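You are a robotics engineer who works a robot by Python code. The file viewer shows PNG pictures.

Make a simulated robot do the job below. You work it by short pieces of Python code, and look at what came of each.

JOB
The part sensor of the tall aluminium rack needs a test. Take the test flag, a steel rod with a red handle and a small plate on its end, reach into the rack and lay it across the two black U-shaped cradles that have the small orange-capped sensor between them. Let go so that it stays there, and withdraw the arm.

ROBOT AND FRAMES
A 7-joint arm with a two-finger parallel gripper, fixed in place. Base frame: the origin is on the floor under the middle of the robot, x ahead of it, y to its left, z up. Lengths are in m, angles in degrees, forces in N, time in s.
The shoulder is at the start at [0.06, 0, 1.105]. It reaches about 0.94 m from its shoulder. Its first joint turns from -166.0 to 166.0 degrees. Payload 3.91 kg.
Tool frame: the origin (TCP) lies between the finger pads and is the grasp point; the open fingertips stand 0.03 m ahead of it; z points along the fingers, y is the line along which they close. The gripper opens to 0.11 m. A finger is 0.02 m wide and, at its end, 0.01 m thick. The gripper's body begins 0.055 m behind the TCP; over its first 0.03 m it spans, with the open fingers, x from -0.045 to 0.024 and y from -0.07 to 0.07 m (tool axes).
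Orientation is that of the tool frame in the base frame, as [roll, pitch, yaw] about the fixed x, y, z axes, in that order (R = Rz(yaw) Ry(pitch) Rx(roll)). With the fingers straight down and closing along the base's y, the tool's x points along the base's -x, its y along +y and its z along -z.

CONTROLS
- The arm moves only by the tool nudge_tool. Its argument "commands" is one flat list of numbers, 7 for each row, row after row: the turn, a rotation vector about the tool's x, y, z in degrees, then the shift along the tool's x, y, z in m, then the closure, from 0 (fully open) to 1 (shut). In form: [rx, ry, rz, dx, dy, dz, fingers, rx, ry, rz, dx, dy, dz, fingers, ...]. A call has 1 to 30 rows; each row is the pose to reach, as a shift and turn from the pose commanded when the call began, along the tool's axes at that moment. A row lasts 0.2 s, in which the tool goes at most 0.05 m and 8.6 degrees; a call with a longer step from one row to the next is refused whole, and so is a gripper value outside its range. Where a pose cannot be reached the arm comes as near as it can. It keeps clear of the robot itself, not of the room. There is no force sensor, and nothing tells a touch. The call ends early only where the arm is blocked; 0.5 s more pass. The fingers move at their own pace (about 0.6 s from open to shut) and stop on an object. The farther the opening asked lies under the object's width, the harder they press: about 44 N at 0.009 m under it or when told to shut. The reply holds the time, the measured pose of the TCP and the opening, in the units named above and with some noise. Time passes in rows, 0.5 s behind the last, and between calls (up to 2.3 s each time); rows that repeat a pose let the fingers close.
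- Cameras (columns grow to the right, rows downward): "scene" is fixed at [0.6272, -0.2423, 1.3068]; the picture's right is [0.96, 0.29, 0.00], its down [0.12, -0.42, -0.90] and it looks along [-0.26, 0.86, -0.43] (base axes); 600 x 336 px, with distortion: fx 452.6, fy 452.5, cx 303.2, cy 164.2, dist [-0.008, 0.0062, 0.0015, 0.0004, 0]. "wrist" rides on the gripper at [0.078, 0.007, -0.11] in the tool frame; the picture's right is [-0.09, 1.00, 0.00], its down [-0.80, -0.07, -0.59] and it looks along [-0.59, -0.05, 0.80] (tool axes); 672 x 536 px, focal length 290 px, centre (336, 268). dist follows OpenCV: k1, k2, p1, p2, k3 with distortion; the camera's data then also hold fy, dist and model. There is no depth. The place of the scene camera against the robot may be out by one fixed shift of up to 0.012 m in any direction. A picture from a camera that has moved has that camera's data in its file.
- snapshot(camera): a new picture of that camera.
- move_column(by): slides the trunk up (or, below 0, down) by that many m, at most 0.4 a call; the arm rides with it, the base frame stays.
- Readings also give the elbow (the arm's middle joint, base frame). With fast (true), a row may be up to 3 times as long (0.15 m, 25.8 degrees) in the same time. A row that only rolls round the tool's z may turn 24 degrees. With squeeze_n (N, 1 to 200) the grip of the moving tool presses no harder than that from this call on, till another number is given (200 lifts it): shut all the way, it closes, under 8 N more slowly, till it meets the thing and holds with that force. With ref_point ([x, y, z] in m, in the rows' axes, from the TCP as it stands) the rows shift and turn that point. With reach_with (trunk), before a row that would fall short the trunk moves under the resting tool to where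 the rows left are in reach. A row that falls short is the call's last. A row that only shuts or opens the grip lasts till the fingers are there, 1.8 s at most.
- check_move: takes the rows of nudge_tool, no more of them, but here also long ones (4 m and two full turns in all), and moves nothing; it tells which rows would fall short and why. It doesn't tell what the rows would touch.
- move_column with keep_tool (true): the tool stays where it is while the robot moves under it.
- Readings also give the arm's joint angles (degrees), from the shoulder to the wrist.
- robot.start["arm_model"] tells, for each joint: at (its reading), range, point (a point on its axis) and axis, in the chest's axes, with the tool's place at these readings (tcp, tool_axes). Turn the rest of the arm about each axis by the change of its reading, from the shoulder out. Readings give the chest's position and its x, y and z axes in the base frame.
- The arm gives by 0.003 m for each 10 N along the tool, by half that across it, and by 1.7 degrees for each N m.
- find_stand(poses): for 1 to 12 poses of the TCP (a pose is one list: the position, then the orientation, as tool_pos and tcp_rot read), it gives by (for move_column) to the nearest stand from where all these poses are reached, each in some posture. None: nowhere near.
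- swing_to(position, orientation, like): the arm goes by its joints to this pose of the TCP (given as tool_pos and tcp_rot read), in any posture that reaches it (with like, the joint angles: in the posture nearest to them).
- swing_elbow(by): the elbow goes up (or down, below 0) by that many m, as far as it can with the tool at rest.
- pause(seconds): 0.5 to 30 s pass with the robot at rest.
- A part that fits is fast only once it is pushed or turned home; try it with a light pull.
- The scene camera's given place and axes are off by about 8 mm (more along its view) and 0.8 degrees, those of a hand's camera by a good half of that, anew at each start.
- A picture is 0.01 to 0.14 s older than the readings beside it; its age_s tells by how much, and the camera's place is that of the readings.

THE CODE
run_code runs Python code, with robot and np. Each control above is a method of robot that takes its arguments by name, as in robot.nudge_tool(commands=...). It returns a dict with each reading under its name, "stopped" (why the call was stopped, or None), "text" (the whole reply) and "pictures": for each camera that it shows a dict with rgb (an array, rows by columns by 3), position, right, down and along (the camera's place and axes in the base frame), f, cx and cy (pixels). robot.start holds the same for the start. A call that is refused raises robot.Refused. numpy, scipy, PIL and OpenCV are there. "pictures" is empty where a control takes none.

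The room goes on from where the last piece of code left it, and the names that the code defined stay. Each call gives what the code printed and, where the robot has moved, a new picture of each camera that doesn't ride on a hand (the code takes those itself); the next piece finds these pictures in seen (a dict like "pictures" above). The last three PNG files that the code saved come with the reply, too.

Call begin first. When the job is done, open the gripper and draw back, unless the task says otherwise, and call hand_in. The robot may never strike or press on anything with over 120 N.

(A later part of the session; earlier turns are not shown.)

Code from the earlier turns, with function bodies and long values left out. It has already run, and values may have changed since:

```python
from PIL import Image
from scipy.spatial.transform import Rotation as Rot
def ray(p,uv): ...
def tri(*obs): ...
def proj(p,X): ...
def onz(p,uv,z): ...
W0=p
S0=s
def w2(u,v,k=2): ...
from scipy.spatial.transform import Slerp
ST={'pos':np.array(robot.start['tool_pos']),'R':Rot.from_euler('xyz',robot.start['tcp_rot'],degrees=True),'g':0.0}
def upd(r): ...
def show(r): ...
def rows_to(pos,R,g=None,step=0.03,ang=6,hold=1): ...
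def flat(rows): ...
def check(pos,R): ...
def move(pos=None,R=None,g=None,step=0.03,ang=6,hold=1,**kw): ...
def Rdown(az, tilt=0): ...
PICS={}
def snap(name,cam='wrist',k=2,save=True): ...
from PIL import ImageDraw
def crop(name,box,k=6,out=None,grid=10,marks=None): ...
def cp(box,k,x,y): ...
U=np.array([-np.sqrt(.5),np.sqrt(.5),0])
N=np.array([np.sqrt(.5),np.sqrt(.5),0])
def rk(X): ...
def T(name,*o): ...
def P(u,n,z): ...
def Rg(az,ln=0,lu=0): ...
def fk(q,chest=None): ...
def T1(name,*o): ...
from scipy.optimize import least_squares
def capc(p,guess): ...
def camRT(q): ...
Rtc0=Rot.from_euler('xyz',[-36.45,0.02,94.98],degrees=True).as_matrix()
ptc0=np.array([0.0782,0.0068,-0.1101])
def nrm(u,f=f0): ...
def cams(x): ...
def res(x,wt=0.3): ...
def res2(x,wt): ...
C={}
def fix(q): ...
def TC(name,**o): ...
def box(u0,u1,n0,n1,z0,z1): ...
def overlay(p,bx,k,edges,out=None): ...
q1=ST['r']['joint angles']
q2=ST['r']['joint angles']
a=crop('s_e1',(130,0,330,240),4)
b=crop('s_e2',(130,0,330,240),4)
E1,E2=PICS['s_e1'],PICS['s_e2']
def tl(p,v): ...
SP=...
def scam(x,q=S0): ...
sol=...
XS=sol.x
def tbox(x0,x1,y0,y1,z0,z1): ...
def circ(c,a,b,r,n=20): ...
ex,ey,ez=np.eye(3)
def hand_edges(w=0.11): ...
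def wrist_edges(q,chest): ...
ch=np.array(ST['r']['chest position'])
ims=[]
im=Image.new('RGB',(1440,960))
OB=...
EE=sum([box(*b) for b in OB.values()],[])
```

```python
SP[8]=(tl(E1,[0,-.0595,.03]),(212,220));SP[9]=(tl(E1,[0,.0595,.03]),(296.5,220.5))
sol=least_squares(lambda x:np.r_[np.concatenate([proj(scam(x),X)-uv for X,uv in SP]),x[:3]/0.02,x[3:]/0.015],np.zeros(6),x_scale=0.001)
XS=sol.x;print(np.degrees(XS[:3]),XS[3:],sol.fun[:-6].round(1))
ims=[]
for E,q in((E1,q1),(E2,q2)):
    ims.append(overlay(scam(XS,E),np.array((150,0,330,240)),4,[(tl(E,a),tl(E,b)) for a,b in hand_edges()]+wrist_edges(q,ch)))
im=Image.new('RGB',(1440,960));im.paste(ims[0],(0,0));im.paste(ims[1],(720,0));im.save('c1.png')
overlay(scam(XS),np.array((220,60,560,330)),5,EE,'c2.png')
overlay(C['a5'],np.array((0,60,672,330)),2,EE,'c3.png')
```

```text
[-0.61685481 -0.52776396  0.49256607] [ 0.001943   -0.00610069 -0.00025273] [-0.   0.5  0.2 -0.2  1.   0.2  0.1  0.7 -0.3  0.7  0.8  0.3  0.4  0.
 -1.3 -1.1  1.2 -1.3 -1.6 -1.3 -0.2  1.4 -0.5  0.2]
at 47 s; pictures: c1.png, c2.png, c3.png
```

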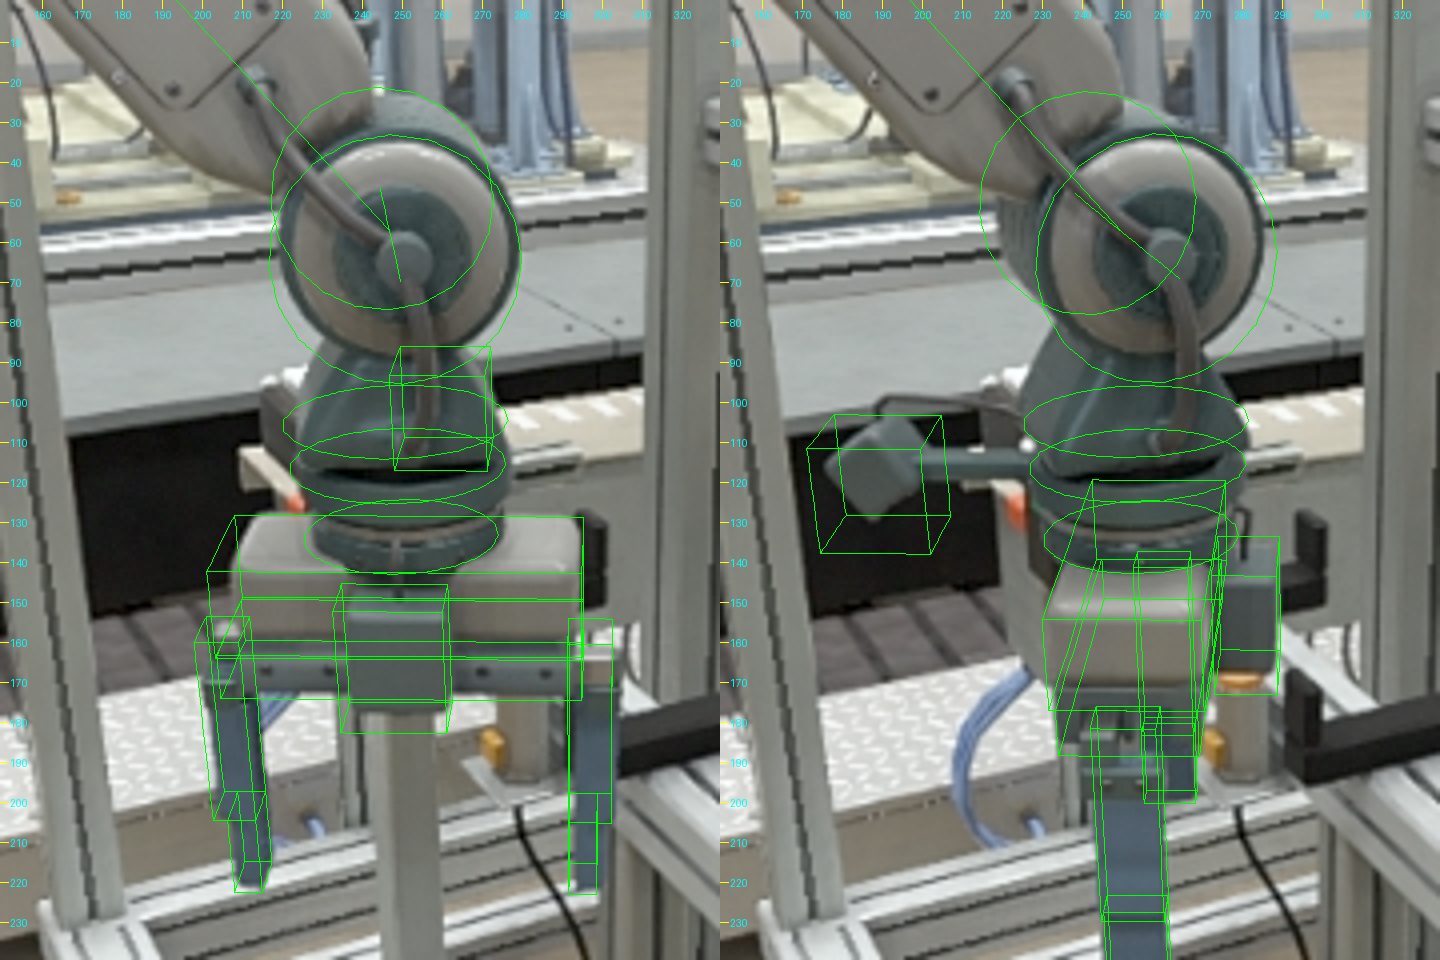

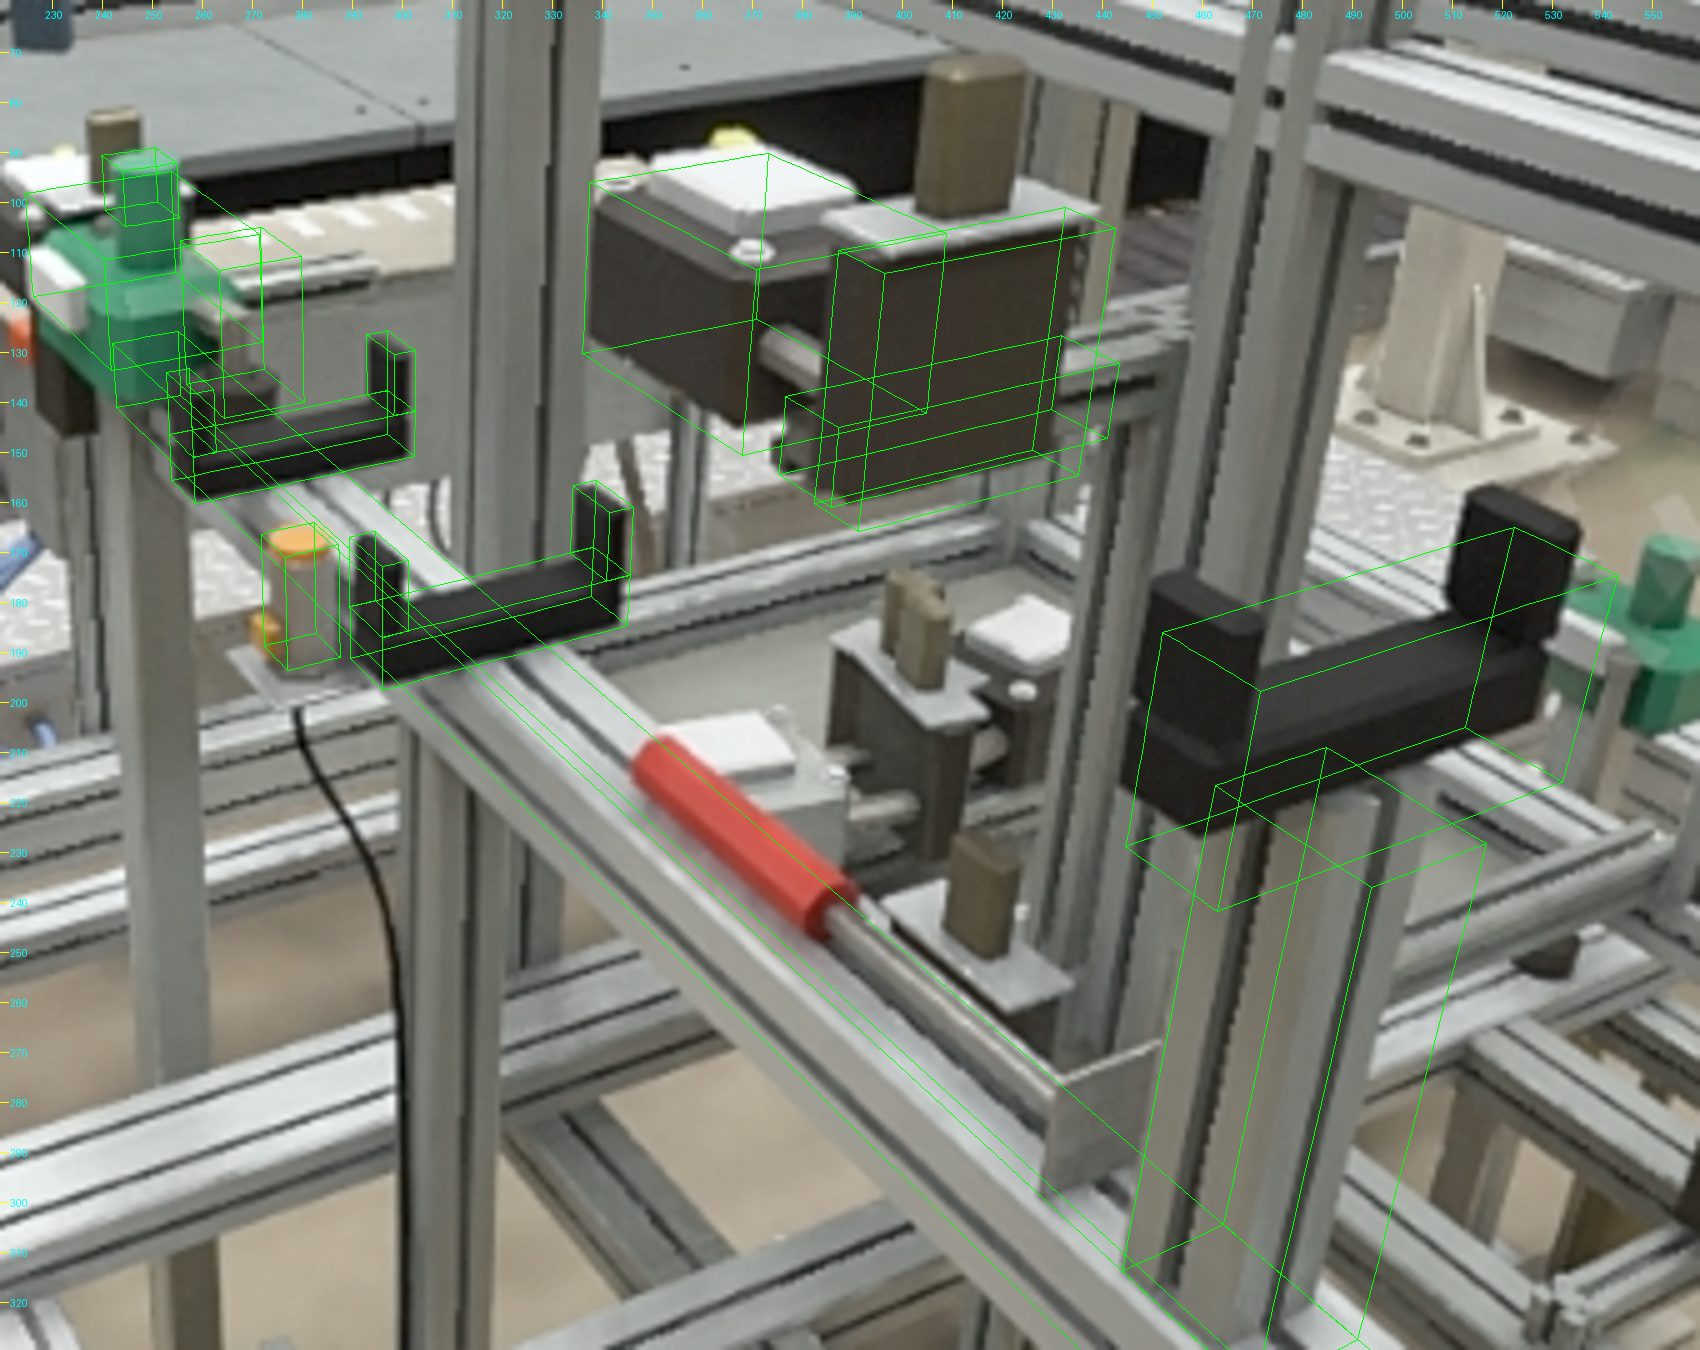

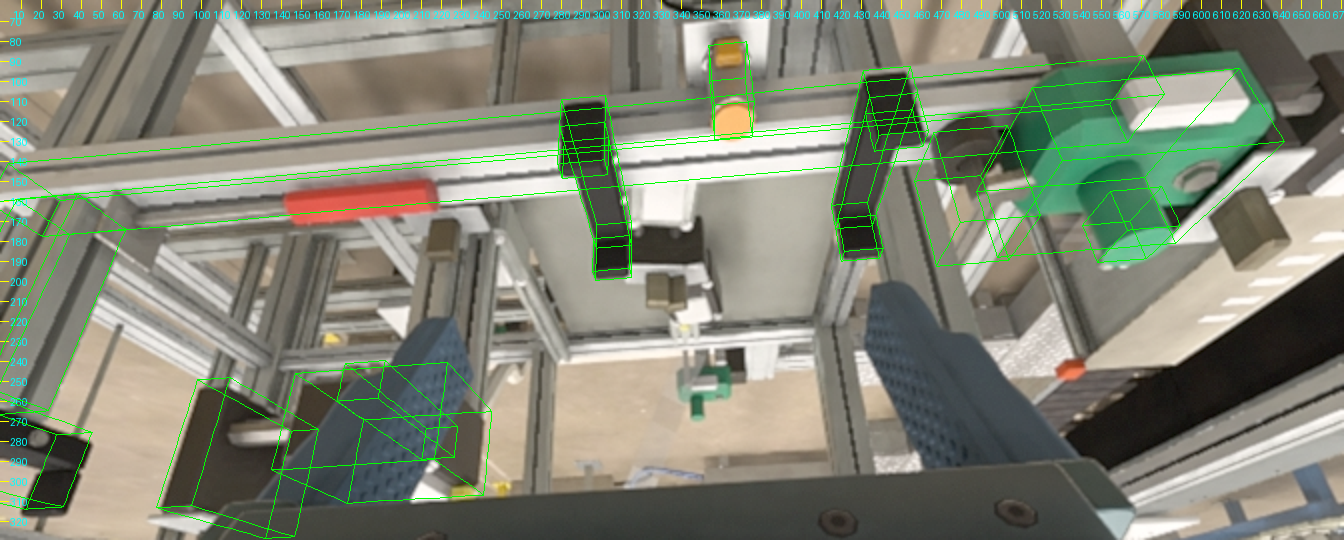

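```python
OB.update({'beam':(-.36,.52,.6775,.7225,.779,.824),'block':(-.072,.028,.681,.76,.998,1.075),'bplate':(-.137,-.112,.678,.77,.998,1.085),'bpin':(-.14,-.10,.70,.74,1.08,1.13),'brods':(-.115,-.07,.685,.755,1.015,1.045),
'post3':(-.325,-.275,.675,.725,.824,1.005),'cr3':(-.32,-.283,.638,.762,1.0,1.065)})
def gridbox(x0,x1,y0,y1,z0,z1,h=0.006):
    a=[np.linspace(p,q,max(2,int(abs(q-p)/h)+2)) for p,q in((x0,x1),(y0,y1),(z0,z1))]
    G=np.stack(np.meshgrid(*a,indexing='ij'),-1);m=np.ones(G.shape[:3],bool);m[1:-1,1:-1,1:-1]=False;return G[m]
def cylp(r,z0,z1,h=0.006):
    t=np.linspace(0,2*np.pi,36,endpoint=False);return np.array([[r*np.cos(a),r*np.sin(a),z] for a in t for z in np.arange(z0,z1+1e-6,h)])
sph=np.random.RandomState(0).randn(500,3);sph/=np.linalg.norm(sph,axis=1)[:,None]
BODY=np.vstack([gridbox(-.024,.024,-.06,.06,-.102,-.055),gridbox(-.045,-.024,-.017,.017,-.112,-.055),gridbox(.068,.102,-.01,.024,-.138,-.102),gridbox(.03,.07,0,.014,-.135,-.115),cylp(.038,-.172,-.10),sph*.058+[0,0,-.205]])
RK=np.array([U,N,[0,0,1]])
def clear(pts,skip=()):
    Q=pts@RK.T;best=(9,None)
    for k,b in OB.items():
        if k in skip:continue
        lo=np.array(b[0::2]);hi=np.array(b[1::2]);d=np.maximum(lo-Q,Q-hi)
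        sd=np.linalg.norm(np.maximum(d,0),axis=1)+np.minimum(d.max(1),0)
        if sd.min()<best[0]:best=(round(float(sd.min()),4),k)
    return best
HC=np.array([0.7015,0.836])
def grasp(ug,az,th,ph,w=0.04,gap=0.002):
    R=Rg(az,th,ph);c=P(ug,*HC);z=R.apply([0,0,1])
    tips=np.array([[sx*.01,sy*yy,.03-(0.003 if yy>w/2+.008 else 0)] for sx in(1,-1) for sy in(1,-1) for yy in(w/2,w/2+.006,w/2+.01)])
    t=c-z*0.03;low=(t+R.apply(tips))[:,2].min()
    a=(low-0.824-gap)/-z[2]
    return t+z*a,R,a
out=[]
for az in(-45,135):
  for th in(0,5,10,15,20,25):
    for ug in(-.105,-.08,-.06,-.03):
      best=None
      for ph in range(-60,61,5):
        t,R,a=grasp(ug,az,th,ph,0.026)
        c=clear(t+R.apply(BODY))
        if best is None or c[0]>best[0][0]:best=(c,ph,round(a,4))
      print(az,th,ug,best)
```

```text
-45 0 -0.105 ((0.0024, 'beam'), -55, np.float64(0.0032))
-45 0 -0.08 ((0.0071, 'nb'), -50, np.float64(0.0036))
-45 0 -0.06 ((0.0058, 'nb'), -45, np.float64(0.0041))
-45 0 -0.03 ((0.019, 'nb'), -40, np.float64(0.0047))
-45 5 -0.105 ((0.0031, 'beam'), -55, np.float64(0.0003))
-45 5 -0.08 ((0.0063, 'nb'), -50, np.float64(0.0011))
-45 5 -0.06 ((0.006, 'nb'), -45, np.float64(0.0018))
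-45 5 -0.03 ((0.0196, 'nb'), -40, np.float64(0.0025))
-45 10 -0.105 ((0.0039, 'beam'), -55, np.float64(-0.0024))
-45 10 -0.08 ((0.0059, 'nb'), -50, np.float64(-0.0013))
-45 10 -0.06 ((0.0064, 'nb'), -45, np.float64(-0.0004))
-45 10 -0.03 ((0.0199, 'nb'), -40, np.float64(0.0005))
-45 15 -0.105 ((0.0064, 'block'), -50, np.float64(-0.0037))
-45 15 -0.08 ((0.0063, 'block'), -45, np.float64(-0.0026))
-45 15 -0.06 ((0.0066, 'nb'), -45, np.float64(-0.0026))
-45 15 -0.03 ((0.0199, 'nb'), -40, np.float64(-0.0015))
-45 20 -0.105 ((0.0114, 'bplate'), 25, np.float64(-0.0006))
-45 20 -0.08 ((0.0137, 'block'), -45, np.float64(-0.0047))
-45 20 -0.06 ((0.013, 'block'), -40, np.float64(-0.0035))
-45 20 -0.03 ((0.0195, 'nb'), -40, np.float64(-0.0035))
-45 25 -0.105 ((0.0174, 'bplate'), 25, np.float64(-0.0023))
-45 25 -0.08 ((0.0175, 'bplate'), 30, np.float64(-0.0033))
-45 25 -0.06 ((0.0164, 'bplate'), 35, np.float64(-0.0043))
-45 25 -0.03 ((0.0211, 'bplate'), 45, np.float64(-0.0069))
135 0 -0.105 ((0.0016, 'bplate'), 25, np.float64(0.0064))
135 0 -0.08 ((0.0083, 'bplate'), 35, np.float64(0.0052))
135 0 -0.06 ((0.0072, 'bplate'), 40, np.float64(0.0047))
135 0 -0.03 ((0.0099, 'post3'), 50, np.float64(0.0036))
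135 5 -0.105 ((0.0018, 'bplate'), 25, np.float64(0.0046))
135 5 -0.08 ((0.0076, 'post3'), 35, np.float64(0.0032))
135 5 -0.06 ((0.0077, 'bplate'), 40, np.float64(0.0025))
135 5 -0.03 ((0.0082, 'nf'), -60, np.float64(-0.0006))
135 10 -0.105 ((0.003, 'bplate'), 25, np.float64(0.0028))
135 10 -0.08 ((0.0065, 'post3'), 35, np.float64(0.0013))
135 10 -0.06 ((0.0071, 'post3'), 40, np.float64(0.0005))
135 10 -0.03 ((0.007, 'post3'), 50, np.float64(-0.0013))
135 15 -0.105 ((0.0122, 'block'), -60, np.float64(-0.0068))
135 15 -0.08 ((0.0122, 'block'), -60, np.float64(-0.0068))
135 15 -0.06 ((0.0121, 'block'), -55, np.float64(-0.0051))
135 15 -0.03 ((0.0121, 'block'), -50, np.float64(-0.0037))
135 20 -0.105 ((0.0203, 'block'), -55, np.float64(-0.0078))
135 20 -0.08 ((0.0261, 'block'), -50, np.float64(-0.0061))
135 20 -0.06 ((0.0261, 'block'), -50, np.float64(-0.0061))
135 20 -0.03 ((0.0241, 'nf'), -40, np.float64(-0.0035))
135 25 -0.105 ((0.0212, 'beam'), -55, np.float64(-0.0107))
135 25 -0.08 ((0.0282, 'beam'), -50, np.float64(-0.0085))
135 25 -0.06 ((0.0311, 'nf'), -45, np.float64(-0.0069))
135 25 -0.03 ((0.0229, 'block'), -35, np.float64(-0.0043))
at 47 s; pictures: none, as the robot has not moved
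```

```python
cE2=scam(XS,E2)
def ontool(p,c,uv,ax,val):
    o,d=ray(c,uv);o=p['R'].inv().apply(o-p['tcp']);d=p['R'].inv().apply(d);return (o+d*(val-o[ax])/d[ax]).round(4)
print('cam dir',E2['R'].inv().apply(cE2['position']-E2['tcp']))
for uv in[(176,116),(188,130),(200,121),(194,103),(183,106),(189,100)]:print('camera',uv,ontool(E2,cE2,uv,1,0.0))
for uv in[(272.5,167),(288.5,167),(289,143),(273,143)]:print('sidebox',uv,ontool(E2,cE2,uv,1,-0.017))
for uv in[(280,127)]:print('cable',uv,ontool(E2,cE2,uv,1,0))
for uv in[(232,152),(272,152),(233,170),(271,170)]:print('body',uv,ontool(E2,cE2,uv,1,-0.056))
for uv in[(227,118),(281,118),(230,132),(278,132),(226,100),(280,105)]:print('flange',uv,ontool(E2,cE2,uv,1,0))
crop('s_e2',(165,80,305,200),10,'c1.png')
crop(C['b3'],(60,80,200,330),5,'c2.png')
crop(C['b1'],(0,170,130,400),5,'c3.png')
```

```text
cam dir [-0.06509285 -0.55460996 -0.33088346]
camera (176, 116) [ 0.1016  0.     -0.1286]
camera (188, 130) [ 0.088   0.     -0.1092]
camera (200, 121) [ 0.071  -0.     -0.1219]
camera (194, 103) [ 0.0764  0.     -0.1464]
camera (183, 106) [ 0.091   0.     -0.1423]
camera (189, 100) [ 0.0824  0.     -0.1504]
sidebox (272.5, 167) [-0.0234 -0.017  -0.064 ]
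sidebox (288.5, 167) [-0.0447 -0.017  -0.0641]
sidebox (289, 143) [-0.0456 -0.017  -0.0988]
sidebox (273, 143) [-0.0249 -0.017  -0.0986]
cable (280, 127) [-0.0334  0.     -0.1142]
body (232, 152) [ 0.0221 -0.056  -0.1033]
body (272, 152) [-0.0263 -0.056  -0.1036]
body (233, 170) [ 0.0224 -0.056  -0.0788]
body (271, 170) [-0.0245 -0.056  -0.0792]
flange (227, 118) [ 0.0354  0.     -0.1263]
flange (281, 118) [-0.0349  0.     -0.1267]
flange (230, 132) [ 0.0328  0.     -0.1067]
flange (278, 132) [-0.0306  0.     -0.1071]
flange (226, 100) [ 0.035   0.     -0.1507]
flange (280, 105) [-0.0339  0.     -0.1444]
at 47 s; pictures: c1.png, c2.png, c3.png
```

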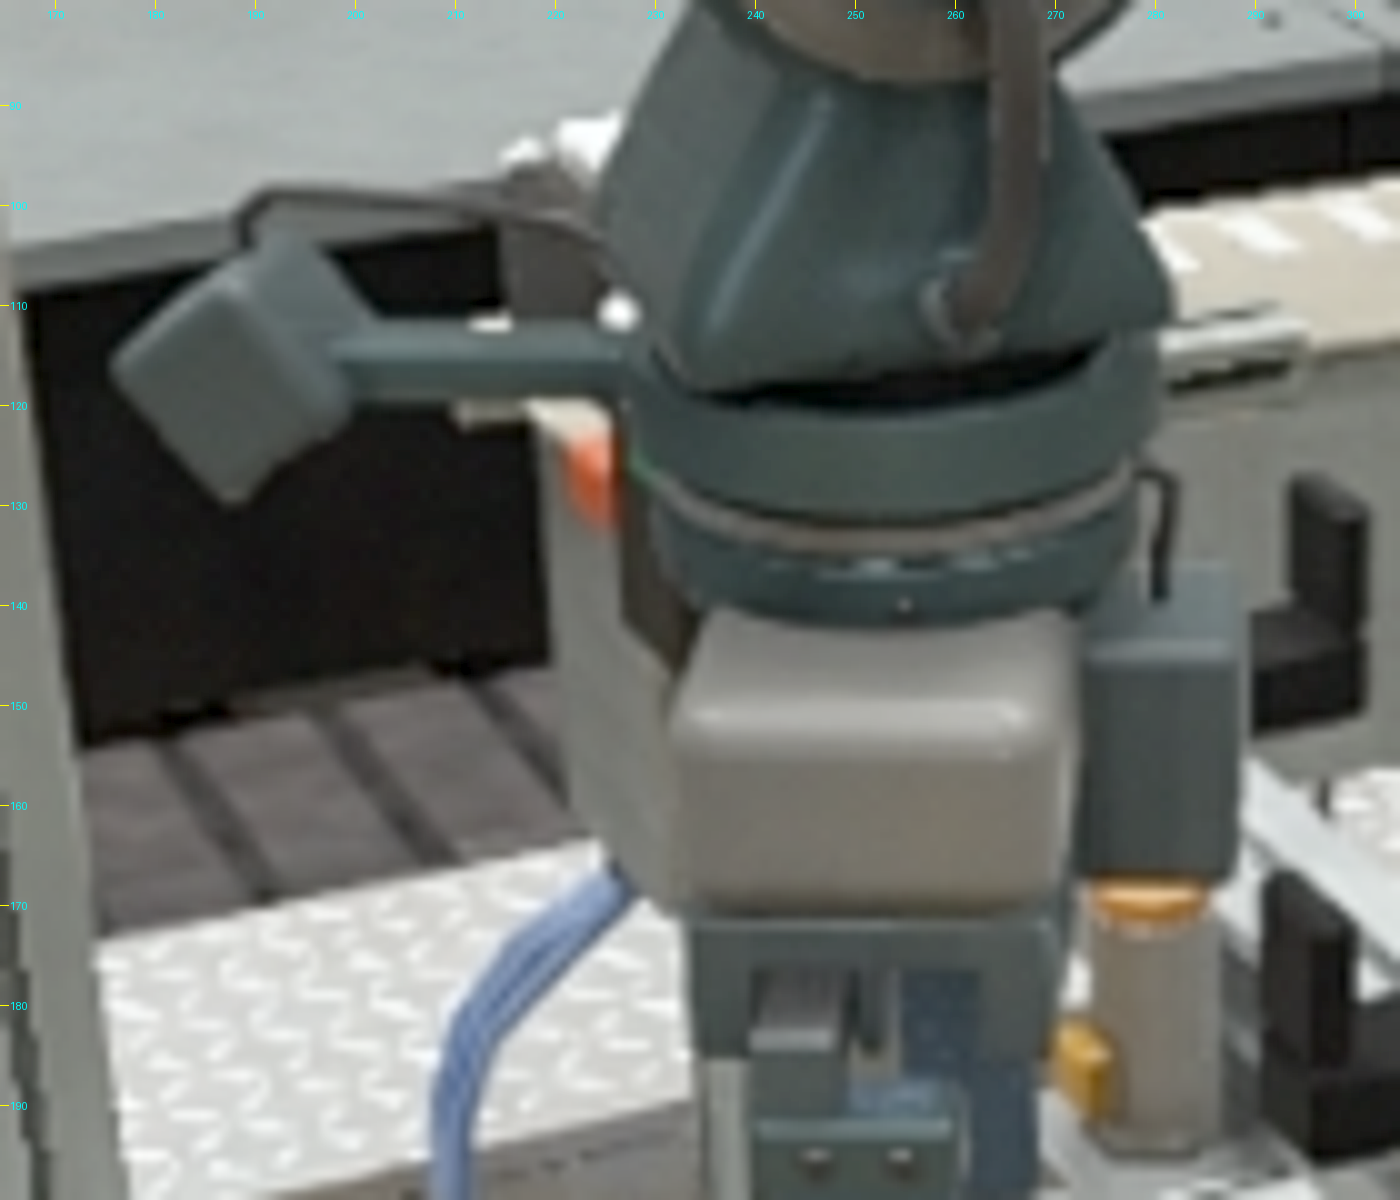

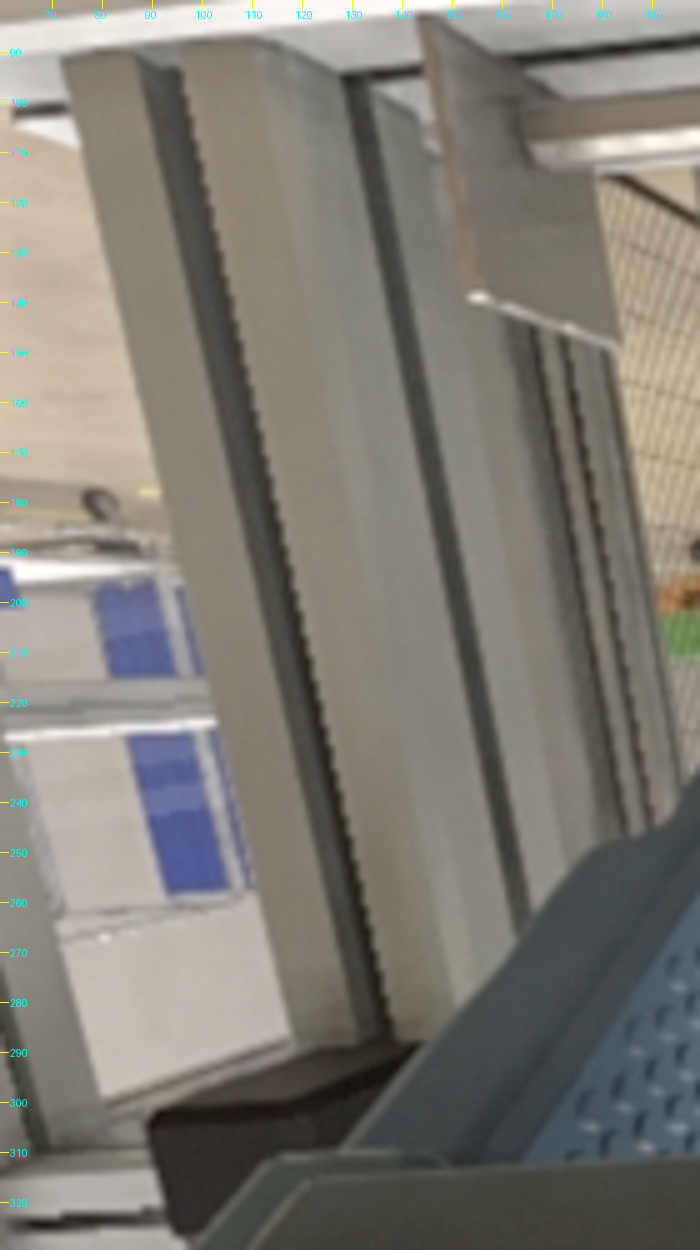

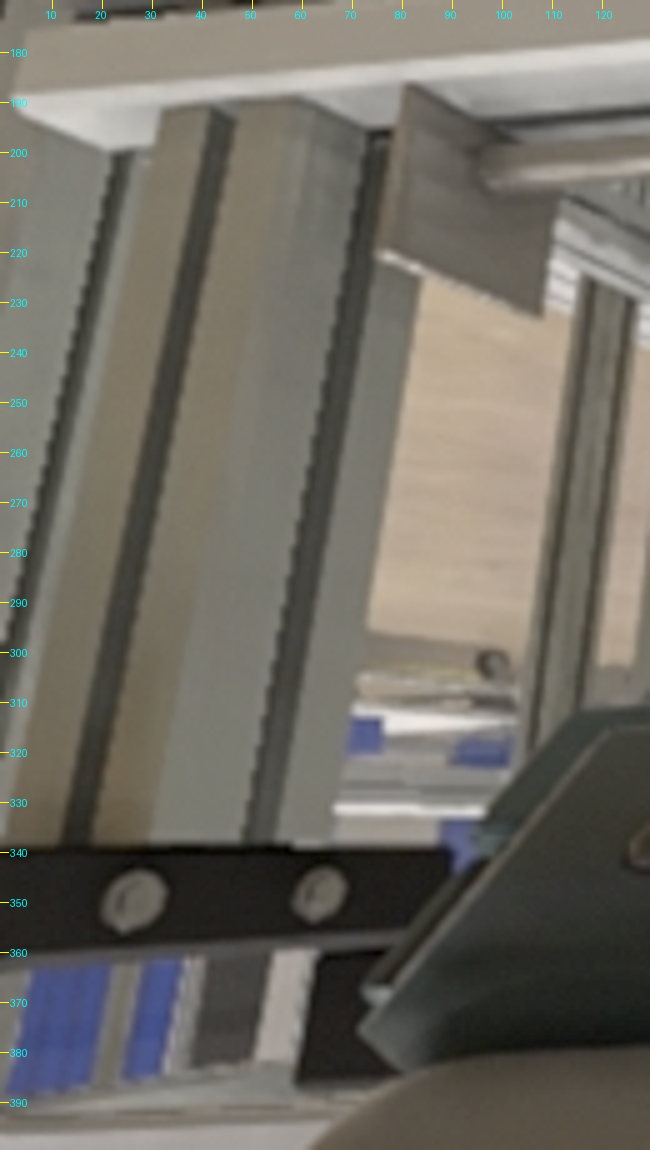

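```python
TC('post3 corner',b3=(112,88),b1=(60,189),b2=w2(372,358))
TC('cr3 screw',b1=(26.5,349.5),a2=w2(147,492),a4=w2(268,518))
TC('bplate front bottom +u',b3=(329,280),a3=(134,55.5),a4=(267,242.5))
TC('bplate front bottom -u',b3=(310,281),a3=(118,58),a4=(252,243))
TC('block front bottom near',b3=(382,277.5),a3=(182,50.5),a4=(307,241))
TC('block front bottom far',b4=(279,287),a3=(260,43.5),a4=(376,237))
TC('stub',b3=(373,235),a3=(189.5,31),a4=(309,233))
TC('roller arm tip',a2=w2(1070,280),a4=w2(1262,295),a5=w2(980,313))
TC('green corner',a2=w2(1118,290),a4=w2(1300,303),a5=w2(1020,328))
TC('white thing',a2=w2(1231,213),a5=w2(1131,248),a1=w2(1159,512))
camR=Rtc0
cube=gridbox(-.013,.013,-.013,.013,-.027,0.001,0.004)@camR.T+ptc0
BODY0=np.vstack([gridbox(-.025,.024,-.058,.058,-.104,-.055),gridbox(-.046,-.024,-.017,.017,-.10,-.06),gridbox(-.037,-.03,-.003,.003,-.116,-.10),cube,gridbox(.03,.075,0,.014,-.131,-.119),cylp(.036,-.15,-.10),cylp(.04,-.165,-.135)])
def armpts(t,R,elb=np.array([0.15,0.17,1.38])):
    z=R.apply([0,0,1]);W=t-0.205*z;f=elb-W;f/=np.linalg.norm(f);a=np.cross(f,z);a/=np.linalg.norm(a);b=np.cross(a,z)
    c=cylp(.037,-.045,.045);k=cylp(.012,-.062,.062);cc=np.vstack([c,k])
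    fa=cylp(.045,.03,.2,0.01)
    return np.vstack([t+R.apply(BODY0),W+cc@np.array([z,b,a]),W+fa@np.array([a,np.cross(f,a),f])])
DU=0.349
res_=[]
for az in(-45,135):
  for th in(0,5,10,15,20):
    for ug in(-.108,-.095,-.08,-.06,-.03):
      best=None
      for ph in range(-60,61,5):
        t,R,a=grasp(ug,az,th,ph,0.026)
        c=clear(armpts(t,R))
        if c[0]<0.003:continue
        c2=clear(armpts(t+P(DU,0,0.023),R,np.array([0.08,0.25,1.35])))
        s=min(c[0],c2[0])
        if best is None or s>best[0]:best=(s,ph,c,c2,round(float(a),4))
      print(az,th,ug,best)
```

```text
post3 corner rack [-0.2727  0.6734  0.8296] [0.0028, 0.0004, 0.0026]
cr3 screw rack [-0.2856  0.6816  1.0111] [0.0001, 0.0004, 0.0003]
bplate front bottom +u rack [-0.1126  0.6796  1.0045] [0.0001, 0.0004, 0.0003]
bplate front bottom -u rack [-0.1309  0.6795  1.0043] [0.0005, 0.0011, 0.0011]
block front bottom near rack [-0.0624  0.6817  1.0051] [0.0011, 0.0015, 0.0004]
block front bottom far rack [0.0221 0.6832 1.0055] [0.0003, 0.0007, 0.001]
stub rack [-0.0664  0.722   0.9701] [0.0004, 0.0003, 0.0003]
roller arm tip rack [0.3876 0.6996 0.8851] [0.0011, 0.0029, 0.0037]
green corner rack [0.4221 0.7104 0.8889] [0.0041, 0.0018, 0.0027]
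white thing rack [0.4515 0.6427 0.8915] [0.0013, 0.0008, 0.002]
-45 0 -0.108 (-0.0242, -55, (0.0041, 'block'), (-0.0242, 'green'), 0.0032)
-45 0 -0.095 (-0.0249, -55, (0.012, 'beam'), (-0.0249, 'green'), 0.0032)
-45 0 -0.08 (-0.0249, -50, (0.0033, 'nb'), (-0.0249, 'green'), 0.0036)
-45 0 -0.06 (-0.0243, -45, (0.0125, 'block'), (-0.0243, 'green'), 0.0041)
-45 0 -0.03 (-0.0094, -35, (0.0054, 'block'), (-0.0094, 'roller'), 0.0052)
-45 5 -0.108 (-0.0259, -55, (0.0057, 'block'), (-0.0259, 'green'), 0.0003)
-45 5 -0.095 (-0.0262, -55, (0.0131, 'nb'), (-0.0262, 'green'), 0.0003)
-45 5 -0.08 (-0.0274, -50, (0.0039, 'nb'), (-0.0274, 'green'), 0.0011)
-45 5 -0.06 (-0.0269, -45, (0.0129, 'block'), (-0.0269, 'green'), 0.0018)
-45 5 -0.03 (-0.0085, -35, (0.0059, 'block'), (-0.0085, 'roller'), 0.0032)
-45 10 -0.108 (-0.0267, -55, (0.0085, 'block'), (-0.0267, 'green'), -0.0024)
-45 10 -0.095 (-0.0269, -55, (0.0109, 'nb'), (-0.0269, 'green'), -0.0024)
-45 10 -0.08 (-0.0299, -50, (0.0049, 'nb'), (-0.0299, 'green'), -0.0013)
-45 10 -0.06 (-0.0288, -45, (0.0137, 'block'), (-0.0288, 'green'), -0.0004)
-45 10 -0.03 (-0.0124, -35, (0.0073, 'block'), (-0.0124, 'gtop'), 0.0013)
-45 15 -0.108 (0.003, 25, (0.003, 'bplate'), (0.0449, 'nf'), 0.0011)
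-45 15 -0.095 (-0.0285, -55, (0.0087, 'nb'), (-0.0285, 'green'), -0.0051)
-45 15 -0.08 (-0.0299, -50, (0.0055, 'nb'), (-0.0299, 'green'), -0.0037)
-45 15 -0.06 (0.0052, 40, (0.0052, 'bplate'), (0.0545, 'sensor'), -0.0015)
-45 15 -0.03 (0.0032, 50, (0.0032, 'bplate'), (0.0407, 'sensor'), -0.0037)
-45 20 -0.108 (0.0147, 25, (0.0147, 'bplate'), (0.0416, 'nf'), -0.0006)
-45 20 -0.095 (0.0146, 30, (0.0146, 'bplate'), (0.0436, 'nf'), -0.0015)
-45 20 -0.08 (0.0145, 35, (0.0145, 'bplate'), (0.047, 'nf'), -0.0025)
-45 20 -0.06 (0.0154, 40, (0.0154, 'bplate'), (0.0507, 'sensor'), -0.0035)
-45 20 -0.03 (0.0145, 50, (0.0145, 'bplate'), (0.0384, 'sensor'), -0.0061)
135 0 -0.108 None
135 0 -0.095 (0.0051, 30, (0.0051, 'bplate'), (0.0514, 'nf'), 0.0058)
135 0 -0.08 (0.0062, 35, (0.0062, 'bplate'), (0.0421, 'nf'), 0.0052)
135 0 -0.06 (0.0053, 40, (0.0053, 'bplate'), (0.0346, 'nf'), 0.0047)
135 0 -0.03 (0.009, 50, (0.009, 'bplate'), (0.0257, 'nb'), 0.0036)
135 5 -0.108 None
135 5 -0.095 (0.005, 30, (0.005, 'bplate'), (0.048, 'nf'), 0.0039)
135 5 -0.08 (0.0068, 35, (0.0068, 'bplate'), (0.0387, 'nf'), 0.0032)
135 5 -0.06 (0.0056, 40, (0.0056, 'bplate'), (0.0313, 'nf'), 0.0025)
135 5 -0.03 (0.0137, 50, (0.0137, 'post3'), (0.0258, 'nf'), 0.0011)
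135 10 -0.108 (0.0038, 25, (0.0038, 'bplate'), (0.0544, 'nf'), 0.0028)
135 10 -0.095 (0.0059, 30, (0.0059, 'bplate'), (0.0446, 'nf'), 0.0021)
135 10 -0.08 (0.008, 35, (0.008, 'bplate'), (0.0352, 'nf'), 0.0013)
135 10 -0.06 (0.0068, 40, (0.0068, 'bplate'), (0.0278, 'nf'), 0.0005)
135 10 -0.03 (0.0169, 50, (0.0169, 'bplate'), (0.0234, 'nf'), -0.0013)
135 15 -0.108 (0.0065, 25, (0.0065, 'post3'), (0.0511, 'nf'), 0.0011)
135 15 -0.095 (0.0096, 30, (0.0096, 'bplate'), (0.0411, 'nf'), 0.0003)
135 15 -0.08 (0.0105, 35, (0.0105, 'bplate'), (0.0316, 'nf'), -0.0006)
135 15 -0.06 (0.011, 45, (0.011, 'cr3'), (0.02, 'nf'), -0.0026)
135 15 -0.03 (0.019, 50, (0.019, 'bplate'), (0.0207, 'nf'), -0.0037)
135 20 -0.108 (0.0064, 25, (0.0064, 'post3'), (0.048, 'nf'), -0.0006)
135 20 -0.095 (0.0107, 30, (0.0107, 'post3'), (0.0378, 'nf'), -0.0015)
135 20 -0.08 (0.0168, 35, (0.0168, 'bplate'), (0.028, 'nf'), -0.0025)
135 20 -0.06 (0.0156, 40, (0.0156, 'bplate'), (0.0202, 'nf'), -0.0035)
135 20 -0.03 (0.0176, 50, (0.0236, 'bplate'), (0.0176, 'nf'), -0.0061)
at 47 s; pictures: none, as the robot has not moved
```

```python
OB.update({'green':(.41,.52,.635,.72,.85,.905),'gtop':(.443,.473,.663,.693,.90,.952),'roller':(.365,.42,.68,.722,.835,.895),'post3':(-.325,-.272,.673,.725,.824,1.0)})
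print('drag')
for ph in(-30,-35,-40,-45):
    print(ph,[ (D,clear(armpts(*grasp(-.028+D,-45,0,ph,0.026)[:2]))) for D in(0,.02,.04,.06,.08,.10)])
print('regrip')
for D in(0.09,0.10):
 for th in(0,10):
  for ug in(-.105,-.09,-.075,-.06):
      best=None
      for ph in range(-45,1,3):
        t,R,a=grasp(ug+D,-45,th,ph,0.026)
        c=clear(armpts(t,R))
        if c[0]<0.003:continue
        c2=clear(armpts(t+P(DU-D,0,0.023),R,np.array([0.08,0.25,1.35])))
        s=min(c[0],c2[0])
        if best is None or s>best[0]:best=(s,ph,c,c2,round(float(a),4))
      print(D,th,ug,best)
```

```text
drag
-30 [(0, (-0.005, 'block')), (0.02, (0.0099, 'block')), (0.04, (0.0293, 'block')), (0.06, (0.0165, 'nk')), (0.08, (0.0106, 'nf')), (0.1, (0.0106, 'nf'))]
-35 [(0, (0.0071, 'block')), (0.02, (0.0243, 'block')), (0.04, (0.0258, 'nk')), (0.06, (0.0094, 'nf')), (0.08, (0.0056, 'nk')), (0.1, (0.0061, 'nf'))]
-40 [(0, (0.0212, 'block')), (0.02, (0.0274, 'nk')), (0.04, (0.0178, 'nk')), (0.06, (0.003, 'nk')), (0.08, (0.0001, 'nf')), (0.1, (0.0046, 'nf'))]
-45 [(0, (0.0141, 'nb')), (0.02, (0.0173, 'nb')), (0.04, (0.0093, 'nk')), (0.06, (-0.0019, 'nk')), (0.08, (-0.0047, 'nk')), (0.1, (0.0039, 'nf'))]
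regrip
0.09 0 -0.105 (0.0122, -33, (0.0122, 'block'), (0.0185, 'green'), 0.0054)
0.09 0 -0.09 (0.0175, -30, (0.0175, 'block'), (0.0189, 'gtop'), 0.0058)
0.09 0 -0.075 (0.0132, -24, (0.015, 'block'), (0.0132, 'gtop'), 0.0065)
0.09 0 -0.06 (0.0127, -18, (0.0127, 'block'), (0.0168, 'gtop'), 0.0073)
0.09 10 -0.105 (0.0138, -33, (0.0138, 'block'), (0.0191, 'green'), 0.0016)
0.09 10 -0.09 (0.0164, -30, (0.0195, 'block'), (0.0164, 'gtop'), 0.0021)
0.09 10 -0.075 (0.011, -24, (0.0169, 'block'), (0.011, 'gtop'), 0.003)
0.09 10 -0.06 (0.0144, -18, (0.0144, 'block'), (0.0162, 'gtop'), 0.0039)
0.1 0 -0.105 (0.0185, -33, (0.0213, 'block'), (0.0185, 'green'), 0.0054)
0.1 0 -0.09 (0.0189, -30, (0.0273, 'block'), (0.0189, 'gtop'), 0.0058)
0.1 0 -0.075 (0.0163, -21, (0.0163, 'block'), (0.0193, 'gtop'), 0.0069)
0.1 0 -0.06 (0.0168, -18, (0.0227, 'block'), (0.0168, 'gtop'), 0.0073)
0.1 10 -0.105 (0.0191, -33, (0.0234, 'block'), (0.0191, 'green'), 0.0016)
0.1 10 -0.09 (0.0207, -27, (0.0207, 'block'), (0.021, 'gtop'), 0.0025)
0.1 10 -0.075 (0.018, -21, (0.0182, 'block'), (0.018, 'gtop'), 0.0034)
0.1 10 -0.06 (0.0162, -18, (0.0219, 'nf'), (0.0162, 'gtop'), 0.0039)
at 47 s; pictures: none, as the robot has not moved
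```

```python
def fingers(w): return np.vstack([gridbox(-.01,.01,s*w/2,s*(w/2+.01),0,.03,.004) for s in(1,-1)]+[gridbox(-.012,.012,s*w/2,s*(w/2+.016),-.075,0,.005) for s in(1,-1)])
def pathclear(poses,w=0.05,extra=None):
    for (t0,R0),(t1,R1) in zip(poses[:-1],poses[1:]):
        sl=Slerp([0,1],Rot.concatenate([R0,R1]));b=(9,);f=(9,);e=(9,)
        for s in np.linspace(0,1,15):
            t=t0+(t1-t0)*s;R=sl(s)
            b=min(b,clear(armpts(t,R)));f=min(f,clear(t+R.apply(fingers(w))))
            if extra is not None:e=min(e,clear(t+R.apply(extra)))
        print('  to',rk(t1),'body',b,'fingers',f,'load',e)
def settle(n=4):
    ps=[];Rs=[]
    for i in range(n):
        r=robot.pause(seconds=0.5);ps.append(r['tool_pos']);Rs.append(r['tcp_rot'])
    ST['r']=r;ST['pos']=np.mean(ps,0);ST['R']=Rot.from_euler('xyz',Rs,degrees=True).mean()
    print('mean pose',rk(ST['pos']),'sd',np.std(ps,0).round(4),'w',r['grip_width'])
tG,RG,a=grasp(-.028,-45,0,-40,0.026,gap=0.003);zG=RG.apply([0,0,1]);print(rk(tG),a)
pre=tG-0.09*zG;front=pre-0.17*N
pathclear([(ST['pos'],ST['R']),(front,Rg(-45,0,0)),(front,RG),(pre,RG),(tG,RG)])
move(front+[0,0,0.03],Rg(-45,0,0),g=0.55)
check(front,RG)
```

```text
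[-0.0109  0.7015  0.8564] 0.0033576692922176353
  to [0.047  0.5315 0.9254] body (0.0915, 'block') fingers (0.0888, 'nf') load (9,)
  to [0.047  0.5315 0.9254] body (0.0865, 'nf') fingers (0.0888, 'nf') load (9,)
  to [0.047  0.7015 0.9254] body (0.0223, 'block') fingers (0.0492, 'block') load (9,)
  to [-0.0109  0.7015  0.8564] body (0.0152, 'block') fingers (0.0032, 'beam') load (9,)
t 49.8 pos [0.3408, 0.4101, 0.9546] rot [180.0, 0.1, 135.1] w 0.0498 J [-65.5, 31.9, -12.9, 105.8, 9.8, 43.4, 92.3] elb [0.1638, 0.2091, 1.386] stopped None
every row is in reach
at 50 s; pictures: scene
```

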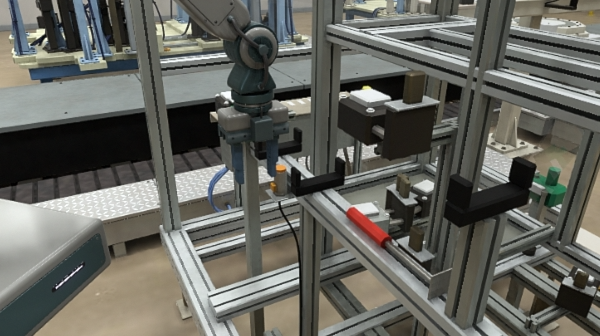

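```python
pre=tG+P(0.058,0,0.055);front=pre-0.17*N
pathclear([(front,RG),(pre,RG),(tG+P(0.015,0,0.012),RG),(tG,RG)])
move(front,RG)
print(robot.check_move(commands=flat(rows_to(pre,RG,step=0.02,hold=0)))['text'])
move(pre-0.08*N,RG,step=0.02)
snap('f1')
def armview(name,bx=(220,0,480,300),k=4,w=0.05,out='c1.png'):
    p=snap(name,'scene',save=False)
    return overlay(scam(XS,p),np.array(bx),k,[(tl(p,a),tl(p,b)) for a,b in hand_edges(w)],out)
armview('s_f1');
```

```text
to [0.0471 0.7015 0.9114] body (0.025, 'block') fingers (0.0512, 'nf') load (9,)
  to [0.0041 0.7015 0.8684] body (0.0202, 'block') fingers (0.015, 'beam') load (9,)
  to [-0.0109  0.7015  0.8564] body (0.0213, 'block') fingers (0.0032, 'beam') load (9,)
t 51.8 pos [0.3435, 0.4064, 0.9131] rot [179.8, 39.8, 134.5] w 0.0498 J [-92.5, 50.2, -33.0, 98.1, -14.8, 53.7, 122.3] elb [0.0664, 0.3121, 1.3042] stopped None
every row is in reach
t 53.3 pos [0.4057, 0.4743, 0.9098] rot [179.7, 39.8, 135.0] w 0.0498 J [-83.7, 59.2, -30.7, 76.5, -12.9, 62.6, 115.8] elb [0.1173, 0.339, 1.2545] stopped None
at 53 s; pictures: scene, f1.png, c1.png
```

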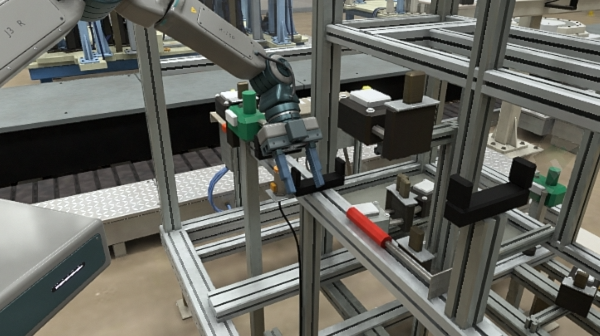

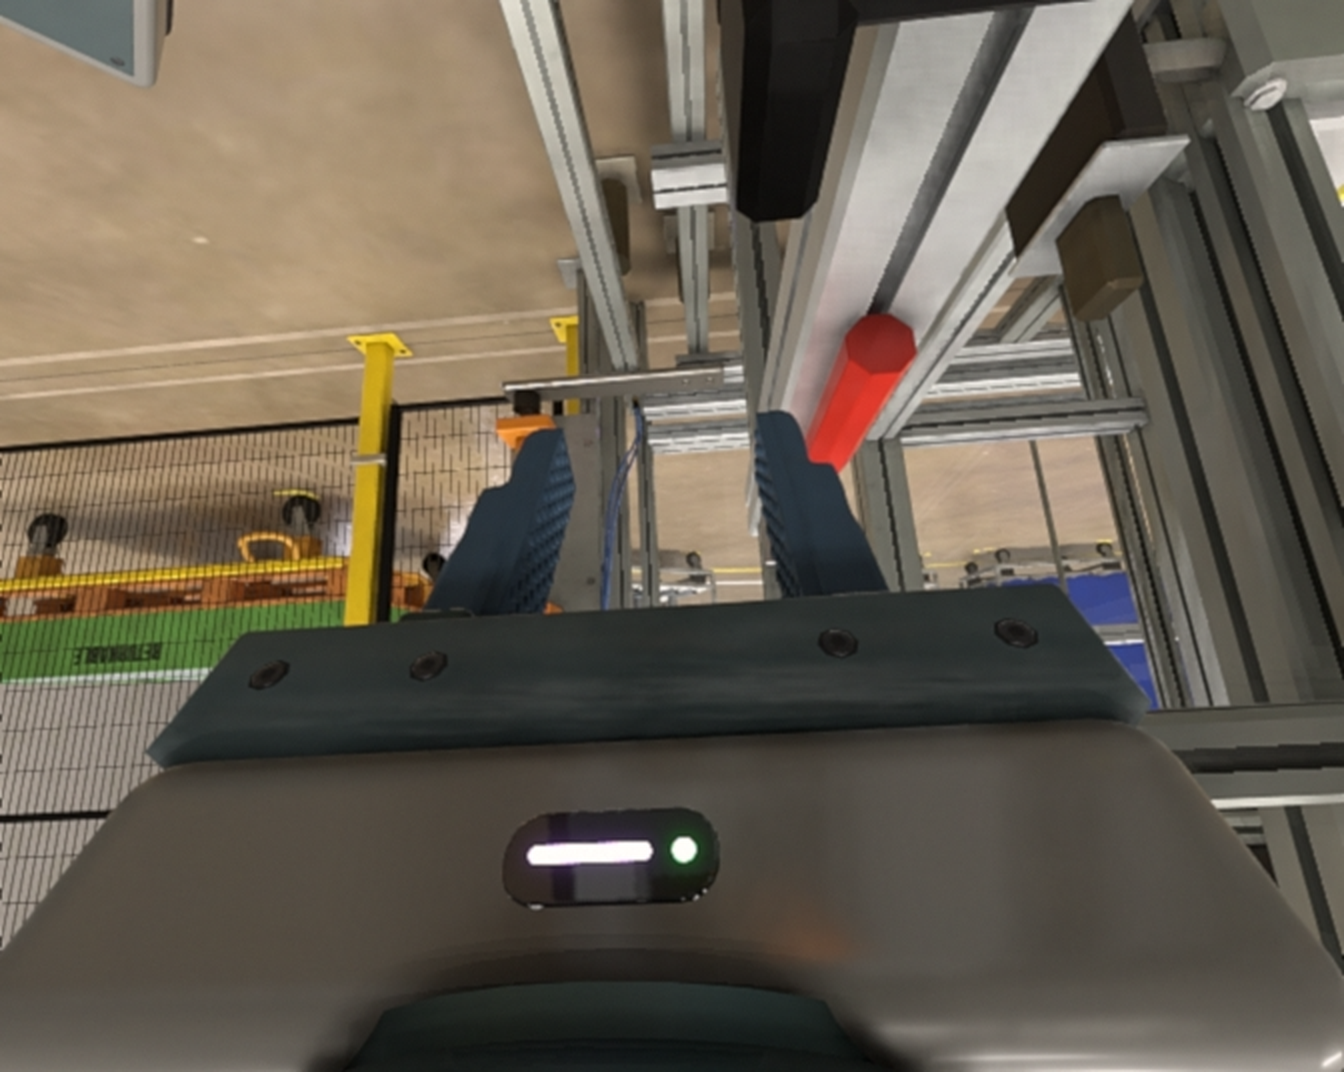

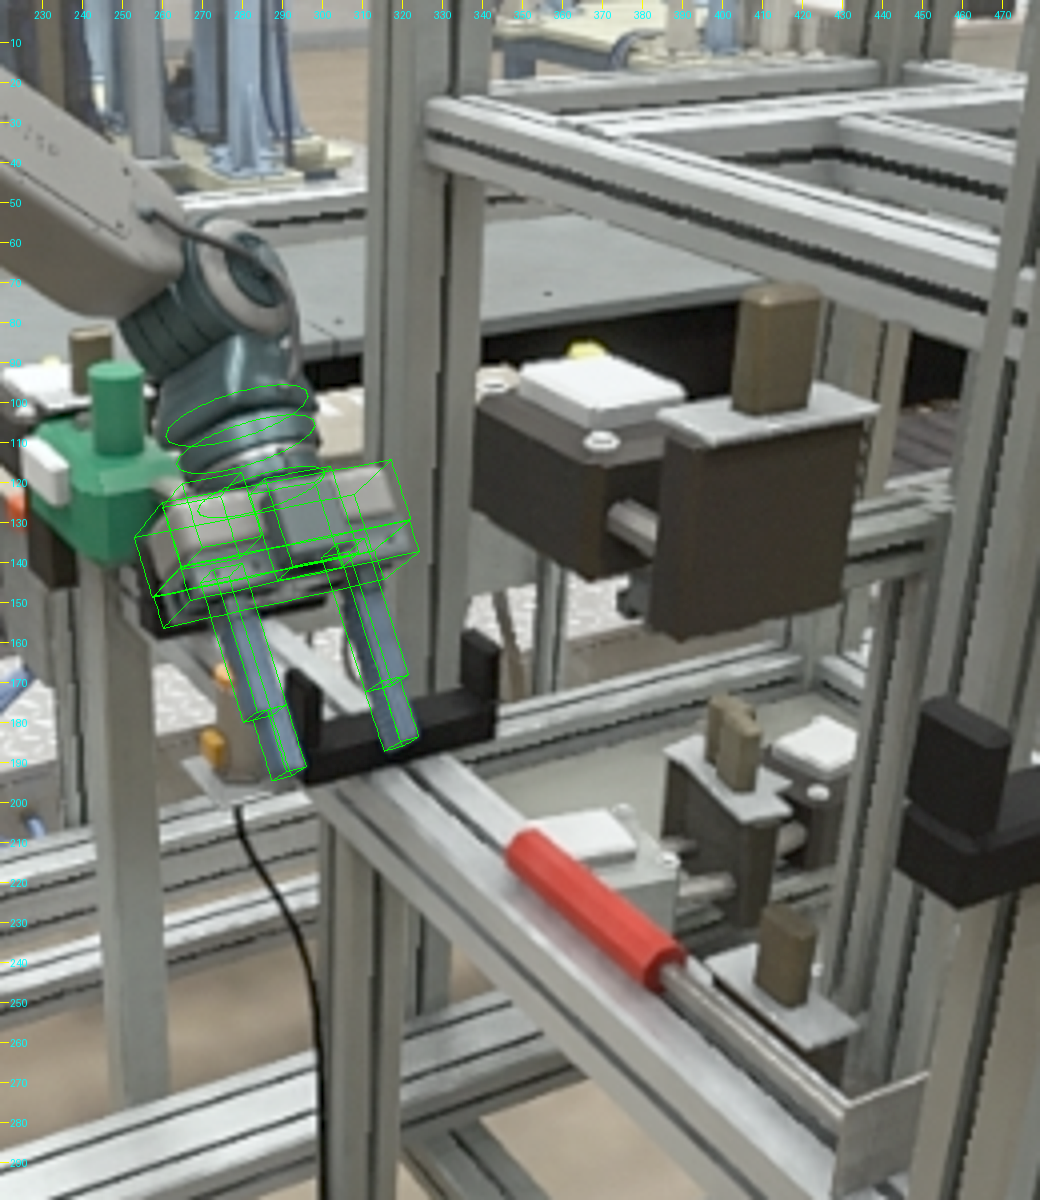

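```python
def flag_edges(D=0,n=0.7015,z=0.836):
    E=[];r=0.012/np.cos(np.pi/8)
    V=[(n+r*np.cos(a),z+r*np.sin(a)) for a in np.pi/8+np.arange(9)*np.pi/4]
    for a,b in zip(V[:-1],V[1:]):E+=[(P(-.01+D,*a),P(-.01+D,*b)),(P(-.12+D,*a),P(-.12+D,*b))]
    return E+box(-.254+D,-.251+D,n-.0225,n+.0225,z-.012,z+.033)+[(P(-.25+D,n,z),P(-.12+D,n,z))]
move(pre,RG,step=0.015);settle()
c=fix(snap('f2',save=False))
a=overlay(fix(PICS['f1']),np.array((360,0,560,260)),4,flag_edges()+EE);b=overlay(c,np.array((230,0,430,260)),4,flag_edges()+EE)
im=Image.new('RGB',(1600,1040));im.paste(a,(0,0));im.paste(b,(800,0));im.save('c2.png')
armview('s_f2');
```

```text
t 54.9 pos [0.4628, 0.5304, 0.9115] rot [-179.6, 40.3, 135.2] w 0.0498 J [-74.7, 70.8, -29.0, 48.7, -11.4, 76.1, 110.1] elb [0.1756, 0.3541, 1.1761] stopped None
mean pose [0.0482 0.7024 0.9111] sd [0.0004 0.0003 0.0001] w 0.0498
at 57 s; pictures: scene, c2.png, c1.png
```

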